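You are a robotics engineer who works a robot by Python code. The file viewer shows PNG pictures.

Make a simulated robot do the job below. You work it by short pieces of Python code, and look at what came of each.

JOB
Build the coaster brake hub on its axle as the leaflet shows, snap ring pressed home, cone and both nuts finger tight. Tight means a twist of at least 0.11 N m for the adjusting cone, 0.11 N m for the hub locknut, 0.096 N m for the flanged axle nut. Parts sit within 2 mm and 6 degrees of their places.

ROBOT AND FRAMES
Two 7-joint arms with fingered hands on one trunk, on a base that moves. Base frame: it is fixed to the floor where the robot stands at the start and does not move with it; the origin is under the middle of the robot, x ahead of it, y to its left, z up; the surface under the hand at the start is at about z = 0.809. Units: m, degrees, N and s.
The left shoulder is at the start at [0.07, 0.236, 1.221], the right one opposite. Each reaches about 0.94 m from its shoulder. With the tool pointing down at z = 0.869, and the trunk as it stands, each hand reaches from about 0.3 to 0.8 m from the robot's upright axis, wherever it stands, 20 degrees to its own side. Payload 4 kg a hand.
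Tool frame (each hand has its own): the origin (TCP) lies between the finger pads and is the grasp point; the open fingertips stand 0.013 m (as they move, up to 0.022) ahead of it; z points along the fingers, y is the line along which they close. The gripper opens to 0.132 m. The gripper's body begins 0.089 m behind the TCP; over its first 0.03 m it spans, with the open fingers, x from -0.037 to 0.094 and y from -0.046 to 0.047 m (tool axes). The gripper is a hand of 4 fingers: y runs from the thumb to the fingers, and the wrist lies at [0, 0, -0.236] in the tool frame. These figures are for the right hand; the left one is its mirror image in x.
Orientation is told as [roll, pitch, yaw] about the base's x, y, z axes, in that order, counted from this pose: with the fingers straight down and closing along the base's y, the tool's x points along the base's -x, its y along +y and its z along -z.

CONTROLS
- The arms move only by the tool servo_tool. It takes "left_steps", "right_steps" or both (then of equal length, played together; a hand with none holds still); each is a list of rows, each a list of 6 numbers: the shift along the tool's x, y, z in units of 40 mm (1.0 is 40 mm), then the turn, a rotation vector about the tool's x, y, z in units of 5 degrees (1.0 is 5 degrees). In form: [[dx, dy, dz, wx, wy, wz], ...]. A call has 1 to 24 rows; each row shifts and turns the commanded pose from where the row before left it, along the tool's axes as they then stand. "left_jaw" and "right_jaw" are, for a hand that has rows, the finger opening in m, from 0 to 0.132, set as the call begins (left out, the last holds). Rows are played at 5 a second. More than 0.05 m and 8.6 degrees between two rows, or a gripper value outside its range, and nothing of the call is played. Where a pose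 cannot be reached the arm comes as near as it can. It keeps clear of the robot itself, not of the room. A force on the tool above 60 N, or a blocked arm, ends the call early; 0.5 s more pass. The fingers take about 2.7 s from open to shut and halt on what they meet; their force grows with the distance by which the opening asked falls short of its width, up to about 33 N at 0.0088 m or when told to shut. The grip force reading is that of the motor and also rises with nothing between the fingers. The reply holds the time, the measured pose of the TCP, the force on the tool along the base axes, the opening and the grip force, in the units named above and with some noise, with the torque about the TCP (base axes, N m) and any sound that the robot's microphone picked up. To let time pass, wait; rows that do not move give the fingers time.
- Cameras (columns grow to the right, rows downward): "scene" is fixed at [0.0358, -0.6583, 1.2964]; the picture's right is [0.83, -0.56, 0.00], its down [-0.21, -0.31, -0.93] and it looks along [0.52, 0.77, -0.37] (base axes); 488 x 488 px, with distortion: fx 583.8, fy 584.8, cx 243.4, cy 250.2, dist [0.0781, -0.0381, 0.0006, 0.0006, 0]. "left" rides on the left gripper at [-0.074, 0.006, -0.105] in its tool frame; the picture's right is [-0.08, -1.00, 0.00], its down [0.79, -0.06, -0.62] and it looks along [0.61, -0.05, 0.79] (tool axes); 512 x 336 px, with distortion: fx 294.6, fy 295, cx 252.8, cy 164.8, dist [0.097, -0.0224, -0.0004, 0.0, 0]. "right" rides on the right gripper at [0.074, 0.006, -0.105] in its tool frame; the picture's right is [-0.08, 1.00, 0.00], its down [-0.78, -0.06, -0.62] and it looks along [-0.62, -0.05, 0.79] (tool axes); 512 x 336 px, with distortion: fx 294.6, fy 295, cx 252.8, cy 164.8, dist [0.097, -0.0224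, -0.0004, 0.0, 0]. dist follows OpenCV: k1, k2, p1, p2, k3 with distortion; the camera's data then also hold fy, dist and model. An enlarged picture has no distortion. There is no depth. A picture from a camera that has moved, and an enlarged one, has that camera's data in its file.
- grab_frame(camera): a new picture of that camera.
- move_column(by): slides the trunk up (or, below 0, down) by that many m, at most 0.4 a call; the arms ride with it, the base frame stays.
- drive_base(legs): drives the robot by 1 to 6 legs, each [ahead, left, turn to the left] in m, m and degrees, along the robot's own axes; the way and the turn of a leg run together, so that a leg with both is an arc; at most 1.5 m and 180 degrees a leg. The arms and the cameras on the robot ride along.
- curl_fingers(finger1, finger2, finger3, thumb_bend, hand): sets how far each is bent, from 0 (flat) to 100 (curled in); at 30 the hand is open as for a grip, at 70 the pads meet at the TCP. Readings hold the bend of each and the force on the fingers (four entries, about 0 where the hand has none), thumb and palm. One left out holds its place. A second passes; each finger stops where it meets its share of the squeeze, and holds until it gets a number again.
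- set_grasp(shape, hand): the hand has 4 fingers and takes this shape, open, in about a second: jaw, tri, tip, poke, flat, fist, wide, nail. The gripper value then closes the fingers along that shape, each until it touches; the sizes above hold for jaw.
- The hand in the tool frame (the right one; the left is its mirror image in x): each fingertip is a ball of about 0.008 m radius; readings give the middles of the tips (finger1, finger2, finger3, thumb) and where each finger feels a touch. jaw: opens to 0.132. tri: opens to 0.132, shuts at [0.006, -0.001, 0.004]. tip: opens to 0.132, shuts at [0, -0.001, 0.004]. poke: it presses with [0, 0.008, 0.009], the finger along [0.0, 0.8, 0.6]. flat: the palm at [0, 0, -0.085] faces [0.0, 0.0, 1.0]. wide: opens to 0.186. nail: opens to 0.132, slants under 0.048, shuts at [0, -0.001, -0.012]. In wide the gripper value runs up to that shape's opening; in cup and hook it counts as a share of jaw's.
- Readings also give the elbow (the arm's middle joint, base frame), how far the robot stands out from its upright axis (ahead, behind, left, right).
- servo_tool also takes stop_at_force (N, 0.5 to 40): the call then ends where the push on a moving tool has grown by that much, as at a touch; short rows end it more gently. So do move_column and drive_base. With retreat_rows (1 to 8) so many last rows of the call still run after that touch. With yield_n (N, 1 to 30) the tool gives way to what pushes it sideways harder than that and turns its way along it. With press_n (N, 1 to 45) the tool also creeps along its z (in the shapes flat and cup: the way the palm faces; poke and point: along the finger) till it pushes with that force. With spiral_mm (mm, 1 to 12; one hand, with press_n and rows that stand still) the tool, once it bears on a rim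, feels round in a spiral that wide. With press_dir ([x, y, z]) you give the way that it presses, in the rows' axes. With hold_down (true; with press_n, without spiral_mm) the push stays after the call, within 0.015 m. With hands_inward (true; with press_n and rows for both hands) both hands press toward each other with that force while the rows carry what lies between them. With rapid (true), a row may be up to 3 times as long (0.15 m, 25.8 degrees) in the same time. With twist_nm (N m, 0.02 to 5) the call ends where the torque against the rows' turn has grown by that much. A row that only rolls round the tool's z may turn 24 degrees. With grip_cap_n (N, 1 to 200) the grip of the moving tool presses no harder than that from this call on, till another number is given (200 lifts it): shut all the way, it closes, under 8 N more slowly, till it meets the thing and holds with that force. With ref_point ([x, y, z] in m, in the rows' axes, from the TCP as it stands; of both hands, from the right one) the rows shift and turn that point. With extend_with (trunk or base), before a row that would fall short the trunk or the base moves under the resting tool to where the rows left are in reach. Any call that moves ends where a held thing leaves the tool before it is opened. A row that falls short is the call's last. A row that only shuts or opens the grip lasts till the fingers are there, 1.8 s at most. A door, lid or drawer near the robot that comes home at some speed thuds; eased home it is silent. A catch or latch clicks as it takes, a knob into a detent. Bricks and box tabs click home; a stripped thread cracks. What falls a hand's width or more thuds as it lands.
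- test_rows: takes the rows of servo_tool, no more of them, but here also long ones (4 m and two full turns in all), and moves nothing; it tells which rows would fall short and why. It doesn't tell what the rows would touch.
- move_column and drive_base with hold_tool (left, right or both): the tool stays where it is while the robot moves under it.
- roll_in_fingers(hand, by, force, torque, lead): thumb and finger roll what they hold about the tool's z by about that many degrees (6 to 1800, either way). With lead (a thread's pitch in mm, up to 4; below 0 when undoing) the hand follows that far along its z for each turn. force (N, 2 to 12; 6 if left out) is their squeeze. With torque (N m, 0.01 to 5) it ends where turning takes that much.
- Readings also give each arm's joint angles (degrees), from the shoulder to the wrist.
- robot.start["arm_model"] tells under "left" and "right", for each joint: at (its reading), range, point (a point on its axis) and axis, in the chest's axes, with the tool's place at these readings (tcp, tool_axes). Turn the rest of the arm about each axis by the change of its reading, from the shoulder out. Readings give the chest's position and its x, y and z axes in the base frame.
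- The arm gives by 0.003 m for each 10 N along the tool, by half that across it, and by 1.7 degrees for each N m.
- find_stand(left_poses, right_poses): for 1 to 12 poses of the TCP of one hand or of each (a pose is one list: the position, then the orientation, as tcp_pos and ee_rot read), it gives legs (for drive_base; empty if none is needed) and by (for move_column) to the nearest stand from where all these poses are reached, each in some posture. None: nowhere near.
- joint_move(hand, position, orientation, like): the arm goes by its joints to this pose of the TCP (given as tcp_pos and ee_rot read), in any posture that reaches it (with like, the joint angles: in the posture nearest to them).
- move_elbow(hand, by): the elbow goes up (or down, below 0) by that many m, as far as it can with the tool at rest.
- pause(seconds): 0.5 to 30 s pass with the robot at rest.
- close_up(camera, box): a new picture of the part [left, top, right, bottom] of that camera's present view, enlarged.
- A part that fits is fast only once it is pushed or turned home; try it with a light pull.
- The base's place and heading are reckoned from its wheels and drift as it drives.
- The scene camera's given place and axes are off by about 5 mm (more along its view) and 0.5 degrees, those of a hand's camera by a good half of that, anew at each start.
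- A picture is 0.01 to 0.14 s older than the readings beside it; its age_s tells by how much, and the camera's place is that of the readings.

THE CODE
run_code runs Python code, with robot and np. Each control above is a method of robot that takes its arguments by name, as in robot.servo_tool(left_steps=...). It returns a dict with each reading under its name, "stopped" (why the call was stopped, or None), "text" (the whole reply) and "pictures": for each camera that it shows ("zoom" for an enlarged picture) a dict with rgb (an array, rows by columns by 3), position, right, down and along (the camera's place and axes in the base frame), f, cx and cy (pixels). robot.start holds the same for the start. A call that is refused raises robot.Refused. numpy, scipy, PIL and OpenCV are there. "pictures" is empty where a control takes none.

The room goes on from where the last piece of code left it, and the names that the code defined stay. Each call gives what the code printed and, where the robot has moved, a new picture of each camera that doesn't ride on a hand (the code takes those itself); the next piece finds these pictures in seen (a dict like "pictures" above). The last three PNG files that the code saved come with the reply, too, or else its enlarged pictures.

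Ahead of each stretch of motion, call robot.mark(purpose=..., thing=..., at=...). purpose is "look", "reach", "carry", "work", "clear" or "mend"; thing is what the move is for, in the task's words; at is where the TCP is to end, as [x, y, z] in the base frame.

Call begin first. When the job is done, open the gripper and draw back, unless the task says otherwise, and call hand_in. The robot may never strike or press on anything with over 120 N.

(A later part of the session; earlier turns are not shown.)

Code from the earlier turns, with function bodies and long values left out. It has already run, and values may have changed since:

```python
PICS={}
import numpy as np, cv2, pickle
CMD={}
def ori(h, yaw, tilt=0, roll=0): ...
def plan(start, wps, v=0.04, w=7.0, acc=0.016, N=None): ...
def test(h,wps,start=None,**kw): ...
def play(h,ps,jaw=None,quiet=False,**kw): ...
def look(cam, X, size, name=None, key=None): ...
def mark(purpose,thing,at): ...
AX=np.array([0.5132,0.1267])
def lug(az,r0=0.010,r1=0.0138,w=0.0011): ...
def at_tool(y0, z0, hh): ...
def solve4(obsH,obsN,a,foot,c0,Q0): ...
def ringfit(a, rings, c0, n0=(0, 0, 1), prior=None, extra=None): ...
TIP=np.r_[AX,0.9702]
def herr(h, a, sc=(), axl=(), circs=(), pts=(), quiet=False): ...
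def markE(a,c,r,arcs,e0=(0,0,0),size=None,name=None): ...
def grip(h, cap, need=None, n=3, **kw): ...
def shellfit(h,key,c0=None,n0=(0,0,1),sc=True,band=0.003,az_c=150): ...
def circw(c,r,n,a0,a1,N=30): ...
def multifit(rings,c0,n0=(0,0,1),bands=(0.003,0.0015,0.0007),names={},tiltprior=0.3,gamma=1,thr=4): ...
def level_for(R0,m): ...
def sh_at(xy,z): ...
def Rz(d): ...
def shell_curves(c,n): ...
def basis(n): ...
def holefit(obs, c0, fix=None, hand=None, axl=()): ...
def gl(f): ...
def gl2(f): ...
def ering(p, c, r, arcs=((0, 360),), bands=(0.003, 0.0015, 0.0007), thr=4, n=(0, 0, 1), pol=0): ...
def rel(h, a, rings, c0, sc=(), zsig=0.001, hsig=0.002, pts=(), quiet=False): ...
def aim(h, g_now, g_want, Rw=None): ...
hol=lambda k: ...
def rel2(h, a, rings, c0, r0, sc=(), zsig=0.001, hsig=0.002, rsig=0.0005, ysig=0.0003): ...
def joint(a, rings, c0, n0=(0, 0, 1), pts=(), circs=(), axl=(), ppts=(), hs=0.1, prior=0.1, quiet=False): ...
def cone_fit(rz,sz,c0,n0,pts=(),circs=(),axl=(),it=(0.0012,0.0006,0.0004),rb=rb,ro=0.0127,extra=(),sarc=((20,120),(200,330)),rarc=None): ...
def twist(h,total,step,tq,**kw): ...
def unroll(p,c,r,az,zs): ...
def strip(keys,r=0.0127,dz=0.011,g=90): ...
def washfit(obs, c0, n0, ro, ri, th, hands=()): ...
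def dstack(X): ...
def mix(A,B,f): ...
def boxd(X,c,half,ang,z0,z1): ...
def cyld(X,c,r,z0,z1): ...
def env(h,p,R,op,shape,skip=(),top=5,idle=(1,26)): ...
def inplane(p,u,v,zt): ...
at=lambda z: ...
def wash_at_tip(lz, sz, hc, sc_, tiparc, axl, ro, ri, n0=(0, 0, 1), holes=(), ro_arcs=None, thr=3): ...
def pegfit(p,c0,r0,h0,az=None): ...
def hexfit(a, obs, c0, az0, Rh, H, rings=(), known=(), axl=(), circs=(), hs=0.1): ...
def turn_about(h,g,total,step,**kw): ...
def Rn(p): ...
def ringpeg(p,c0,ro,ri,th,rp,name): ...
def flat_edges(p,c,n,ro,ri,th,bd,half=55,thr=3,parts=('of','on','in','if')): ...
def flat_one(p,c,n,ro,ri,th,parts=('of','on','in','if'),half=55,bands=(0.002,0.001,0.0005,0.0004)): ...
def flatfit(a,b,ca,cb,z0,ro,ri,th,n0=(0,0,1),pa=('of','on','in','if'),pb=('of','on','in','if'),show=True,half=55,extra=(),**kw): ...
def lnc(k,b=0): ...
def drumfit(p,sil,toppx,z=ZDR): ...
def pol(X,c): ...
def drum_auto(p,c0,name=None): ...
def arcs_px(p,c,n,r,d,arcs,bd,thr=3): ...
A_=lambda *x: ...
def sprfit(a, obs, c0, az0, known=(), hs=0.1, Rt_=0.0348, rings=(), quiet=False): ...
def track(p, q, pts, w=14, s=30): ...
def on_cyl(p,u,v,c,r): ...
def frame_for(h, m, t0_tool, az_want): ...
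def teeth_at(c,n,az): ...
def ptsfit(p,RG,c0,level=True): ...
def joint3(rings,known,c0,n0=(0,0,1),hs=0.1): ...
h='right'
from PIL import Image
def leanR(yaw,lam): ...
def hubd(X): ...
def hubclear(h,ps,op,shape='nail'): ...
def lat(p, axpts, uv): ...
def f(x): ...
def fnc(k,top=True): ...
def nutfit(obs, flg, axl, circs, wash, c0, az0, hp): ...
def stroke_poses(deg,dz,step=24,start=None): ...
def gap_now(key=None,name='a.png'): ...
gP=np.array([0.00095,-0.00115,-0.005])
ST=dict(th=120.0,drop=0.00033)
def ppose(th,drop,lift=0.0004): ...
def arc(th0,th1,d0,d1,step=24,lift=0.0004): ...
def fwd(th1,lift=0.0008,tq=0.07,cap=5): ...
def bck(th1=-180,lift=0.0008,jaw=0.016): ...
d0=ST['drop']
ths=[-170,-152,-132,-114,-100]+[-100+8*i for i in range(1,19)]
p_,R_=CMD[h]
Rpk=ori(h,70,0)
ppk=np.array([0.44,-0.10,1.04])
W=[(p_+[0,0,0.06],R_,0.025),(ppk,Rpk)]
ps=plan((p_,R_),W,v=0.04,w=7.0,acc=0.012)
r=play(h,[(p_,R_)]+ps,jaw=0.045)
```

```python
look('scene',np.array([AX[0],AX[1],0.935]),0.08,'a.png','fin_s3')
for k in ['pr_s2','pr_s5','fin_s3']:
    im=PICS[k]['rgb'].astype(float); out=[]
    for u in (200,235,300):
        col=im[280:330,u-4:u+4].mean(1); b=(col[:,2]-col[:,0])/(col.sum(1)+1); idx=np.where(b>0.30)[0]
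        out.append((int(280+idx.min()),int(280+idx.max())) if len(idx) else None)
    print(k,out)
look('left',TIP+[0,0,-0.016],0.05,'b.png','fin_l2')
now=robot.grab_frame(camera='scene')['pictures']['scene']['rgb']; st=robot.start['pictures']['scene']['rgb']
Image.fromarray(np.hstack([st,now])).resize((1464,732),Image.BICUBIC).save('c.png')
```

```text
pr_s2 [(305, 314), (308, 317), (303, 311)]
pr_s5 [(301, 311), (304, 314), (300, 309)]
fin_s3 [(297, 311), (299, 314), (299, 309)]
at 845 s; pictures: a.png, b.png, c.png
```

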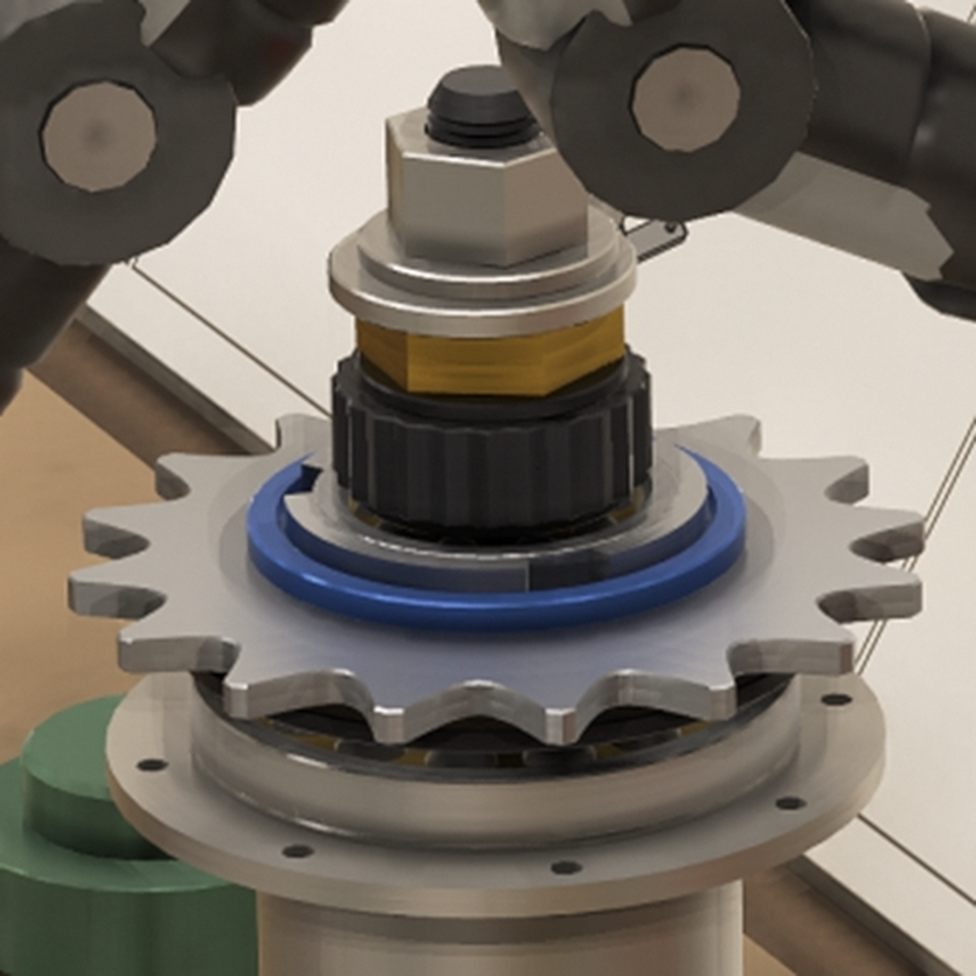

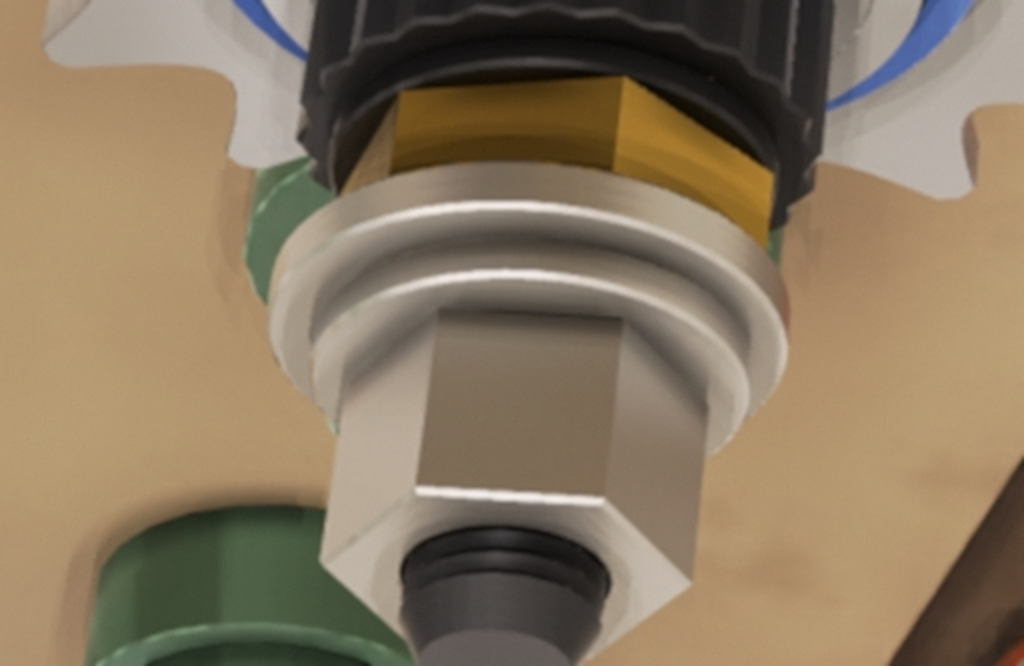

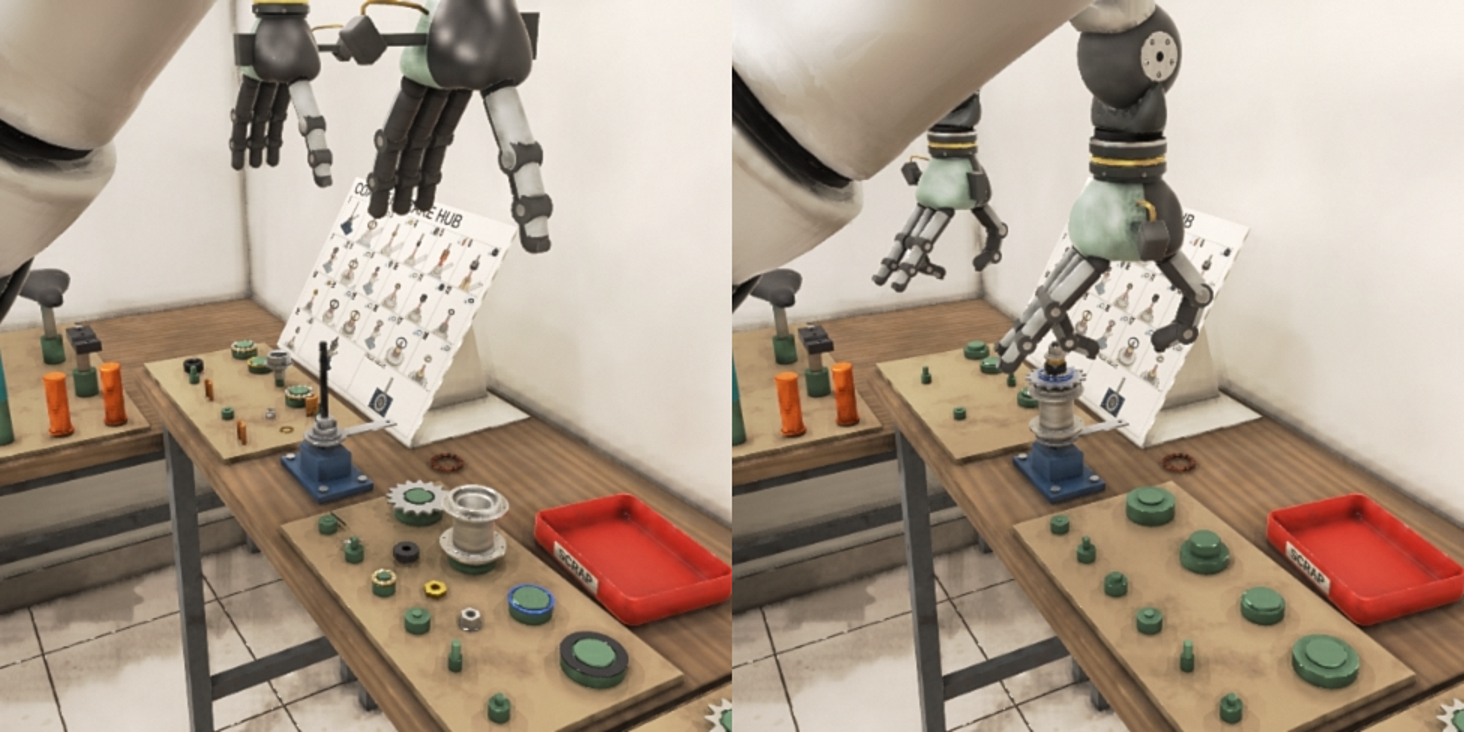

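Request:
hand_in()

```text
Handed in.
```

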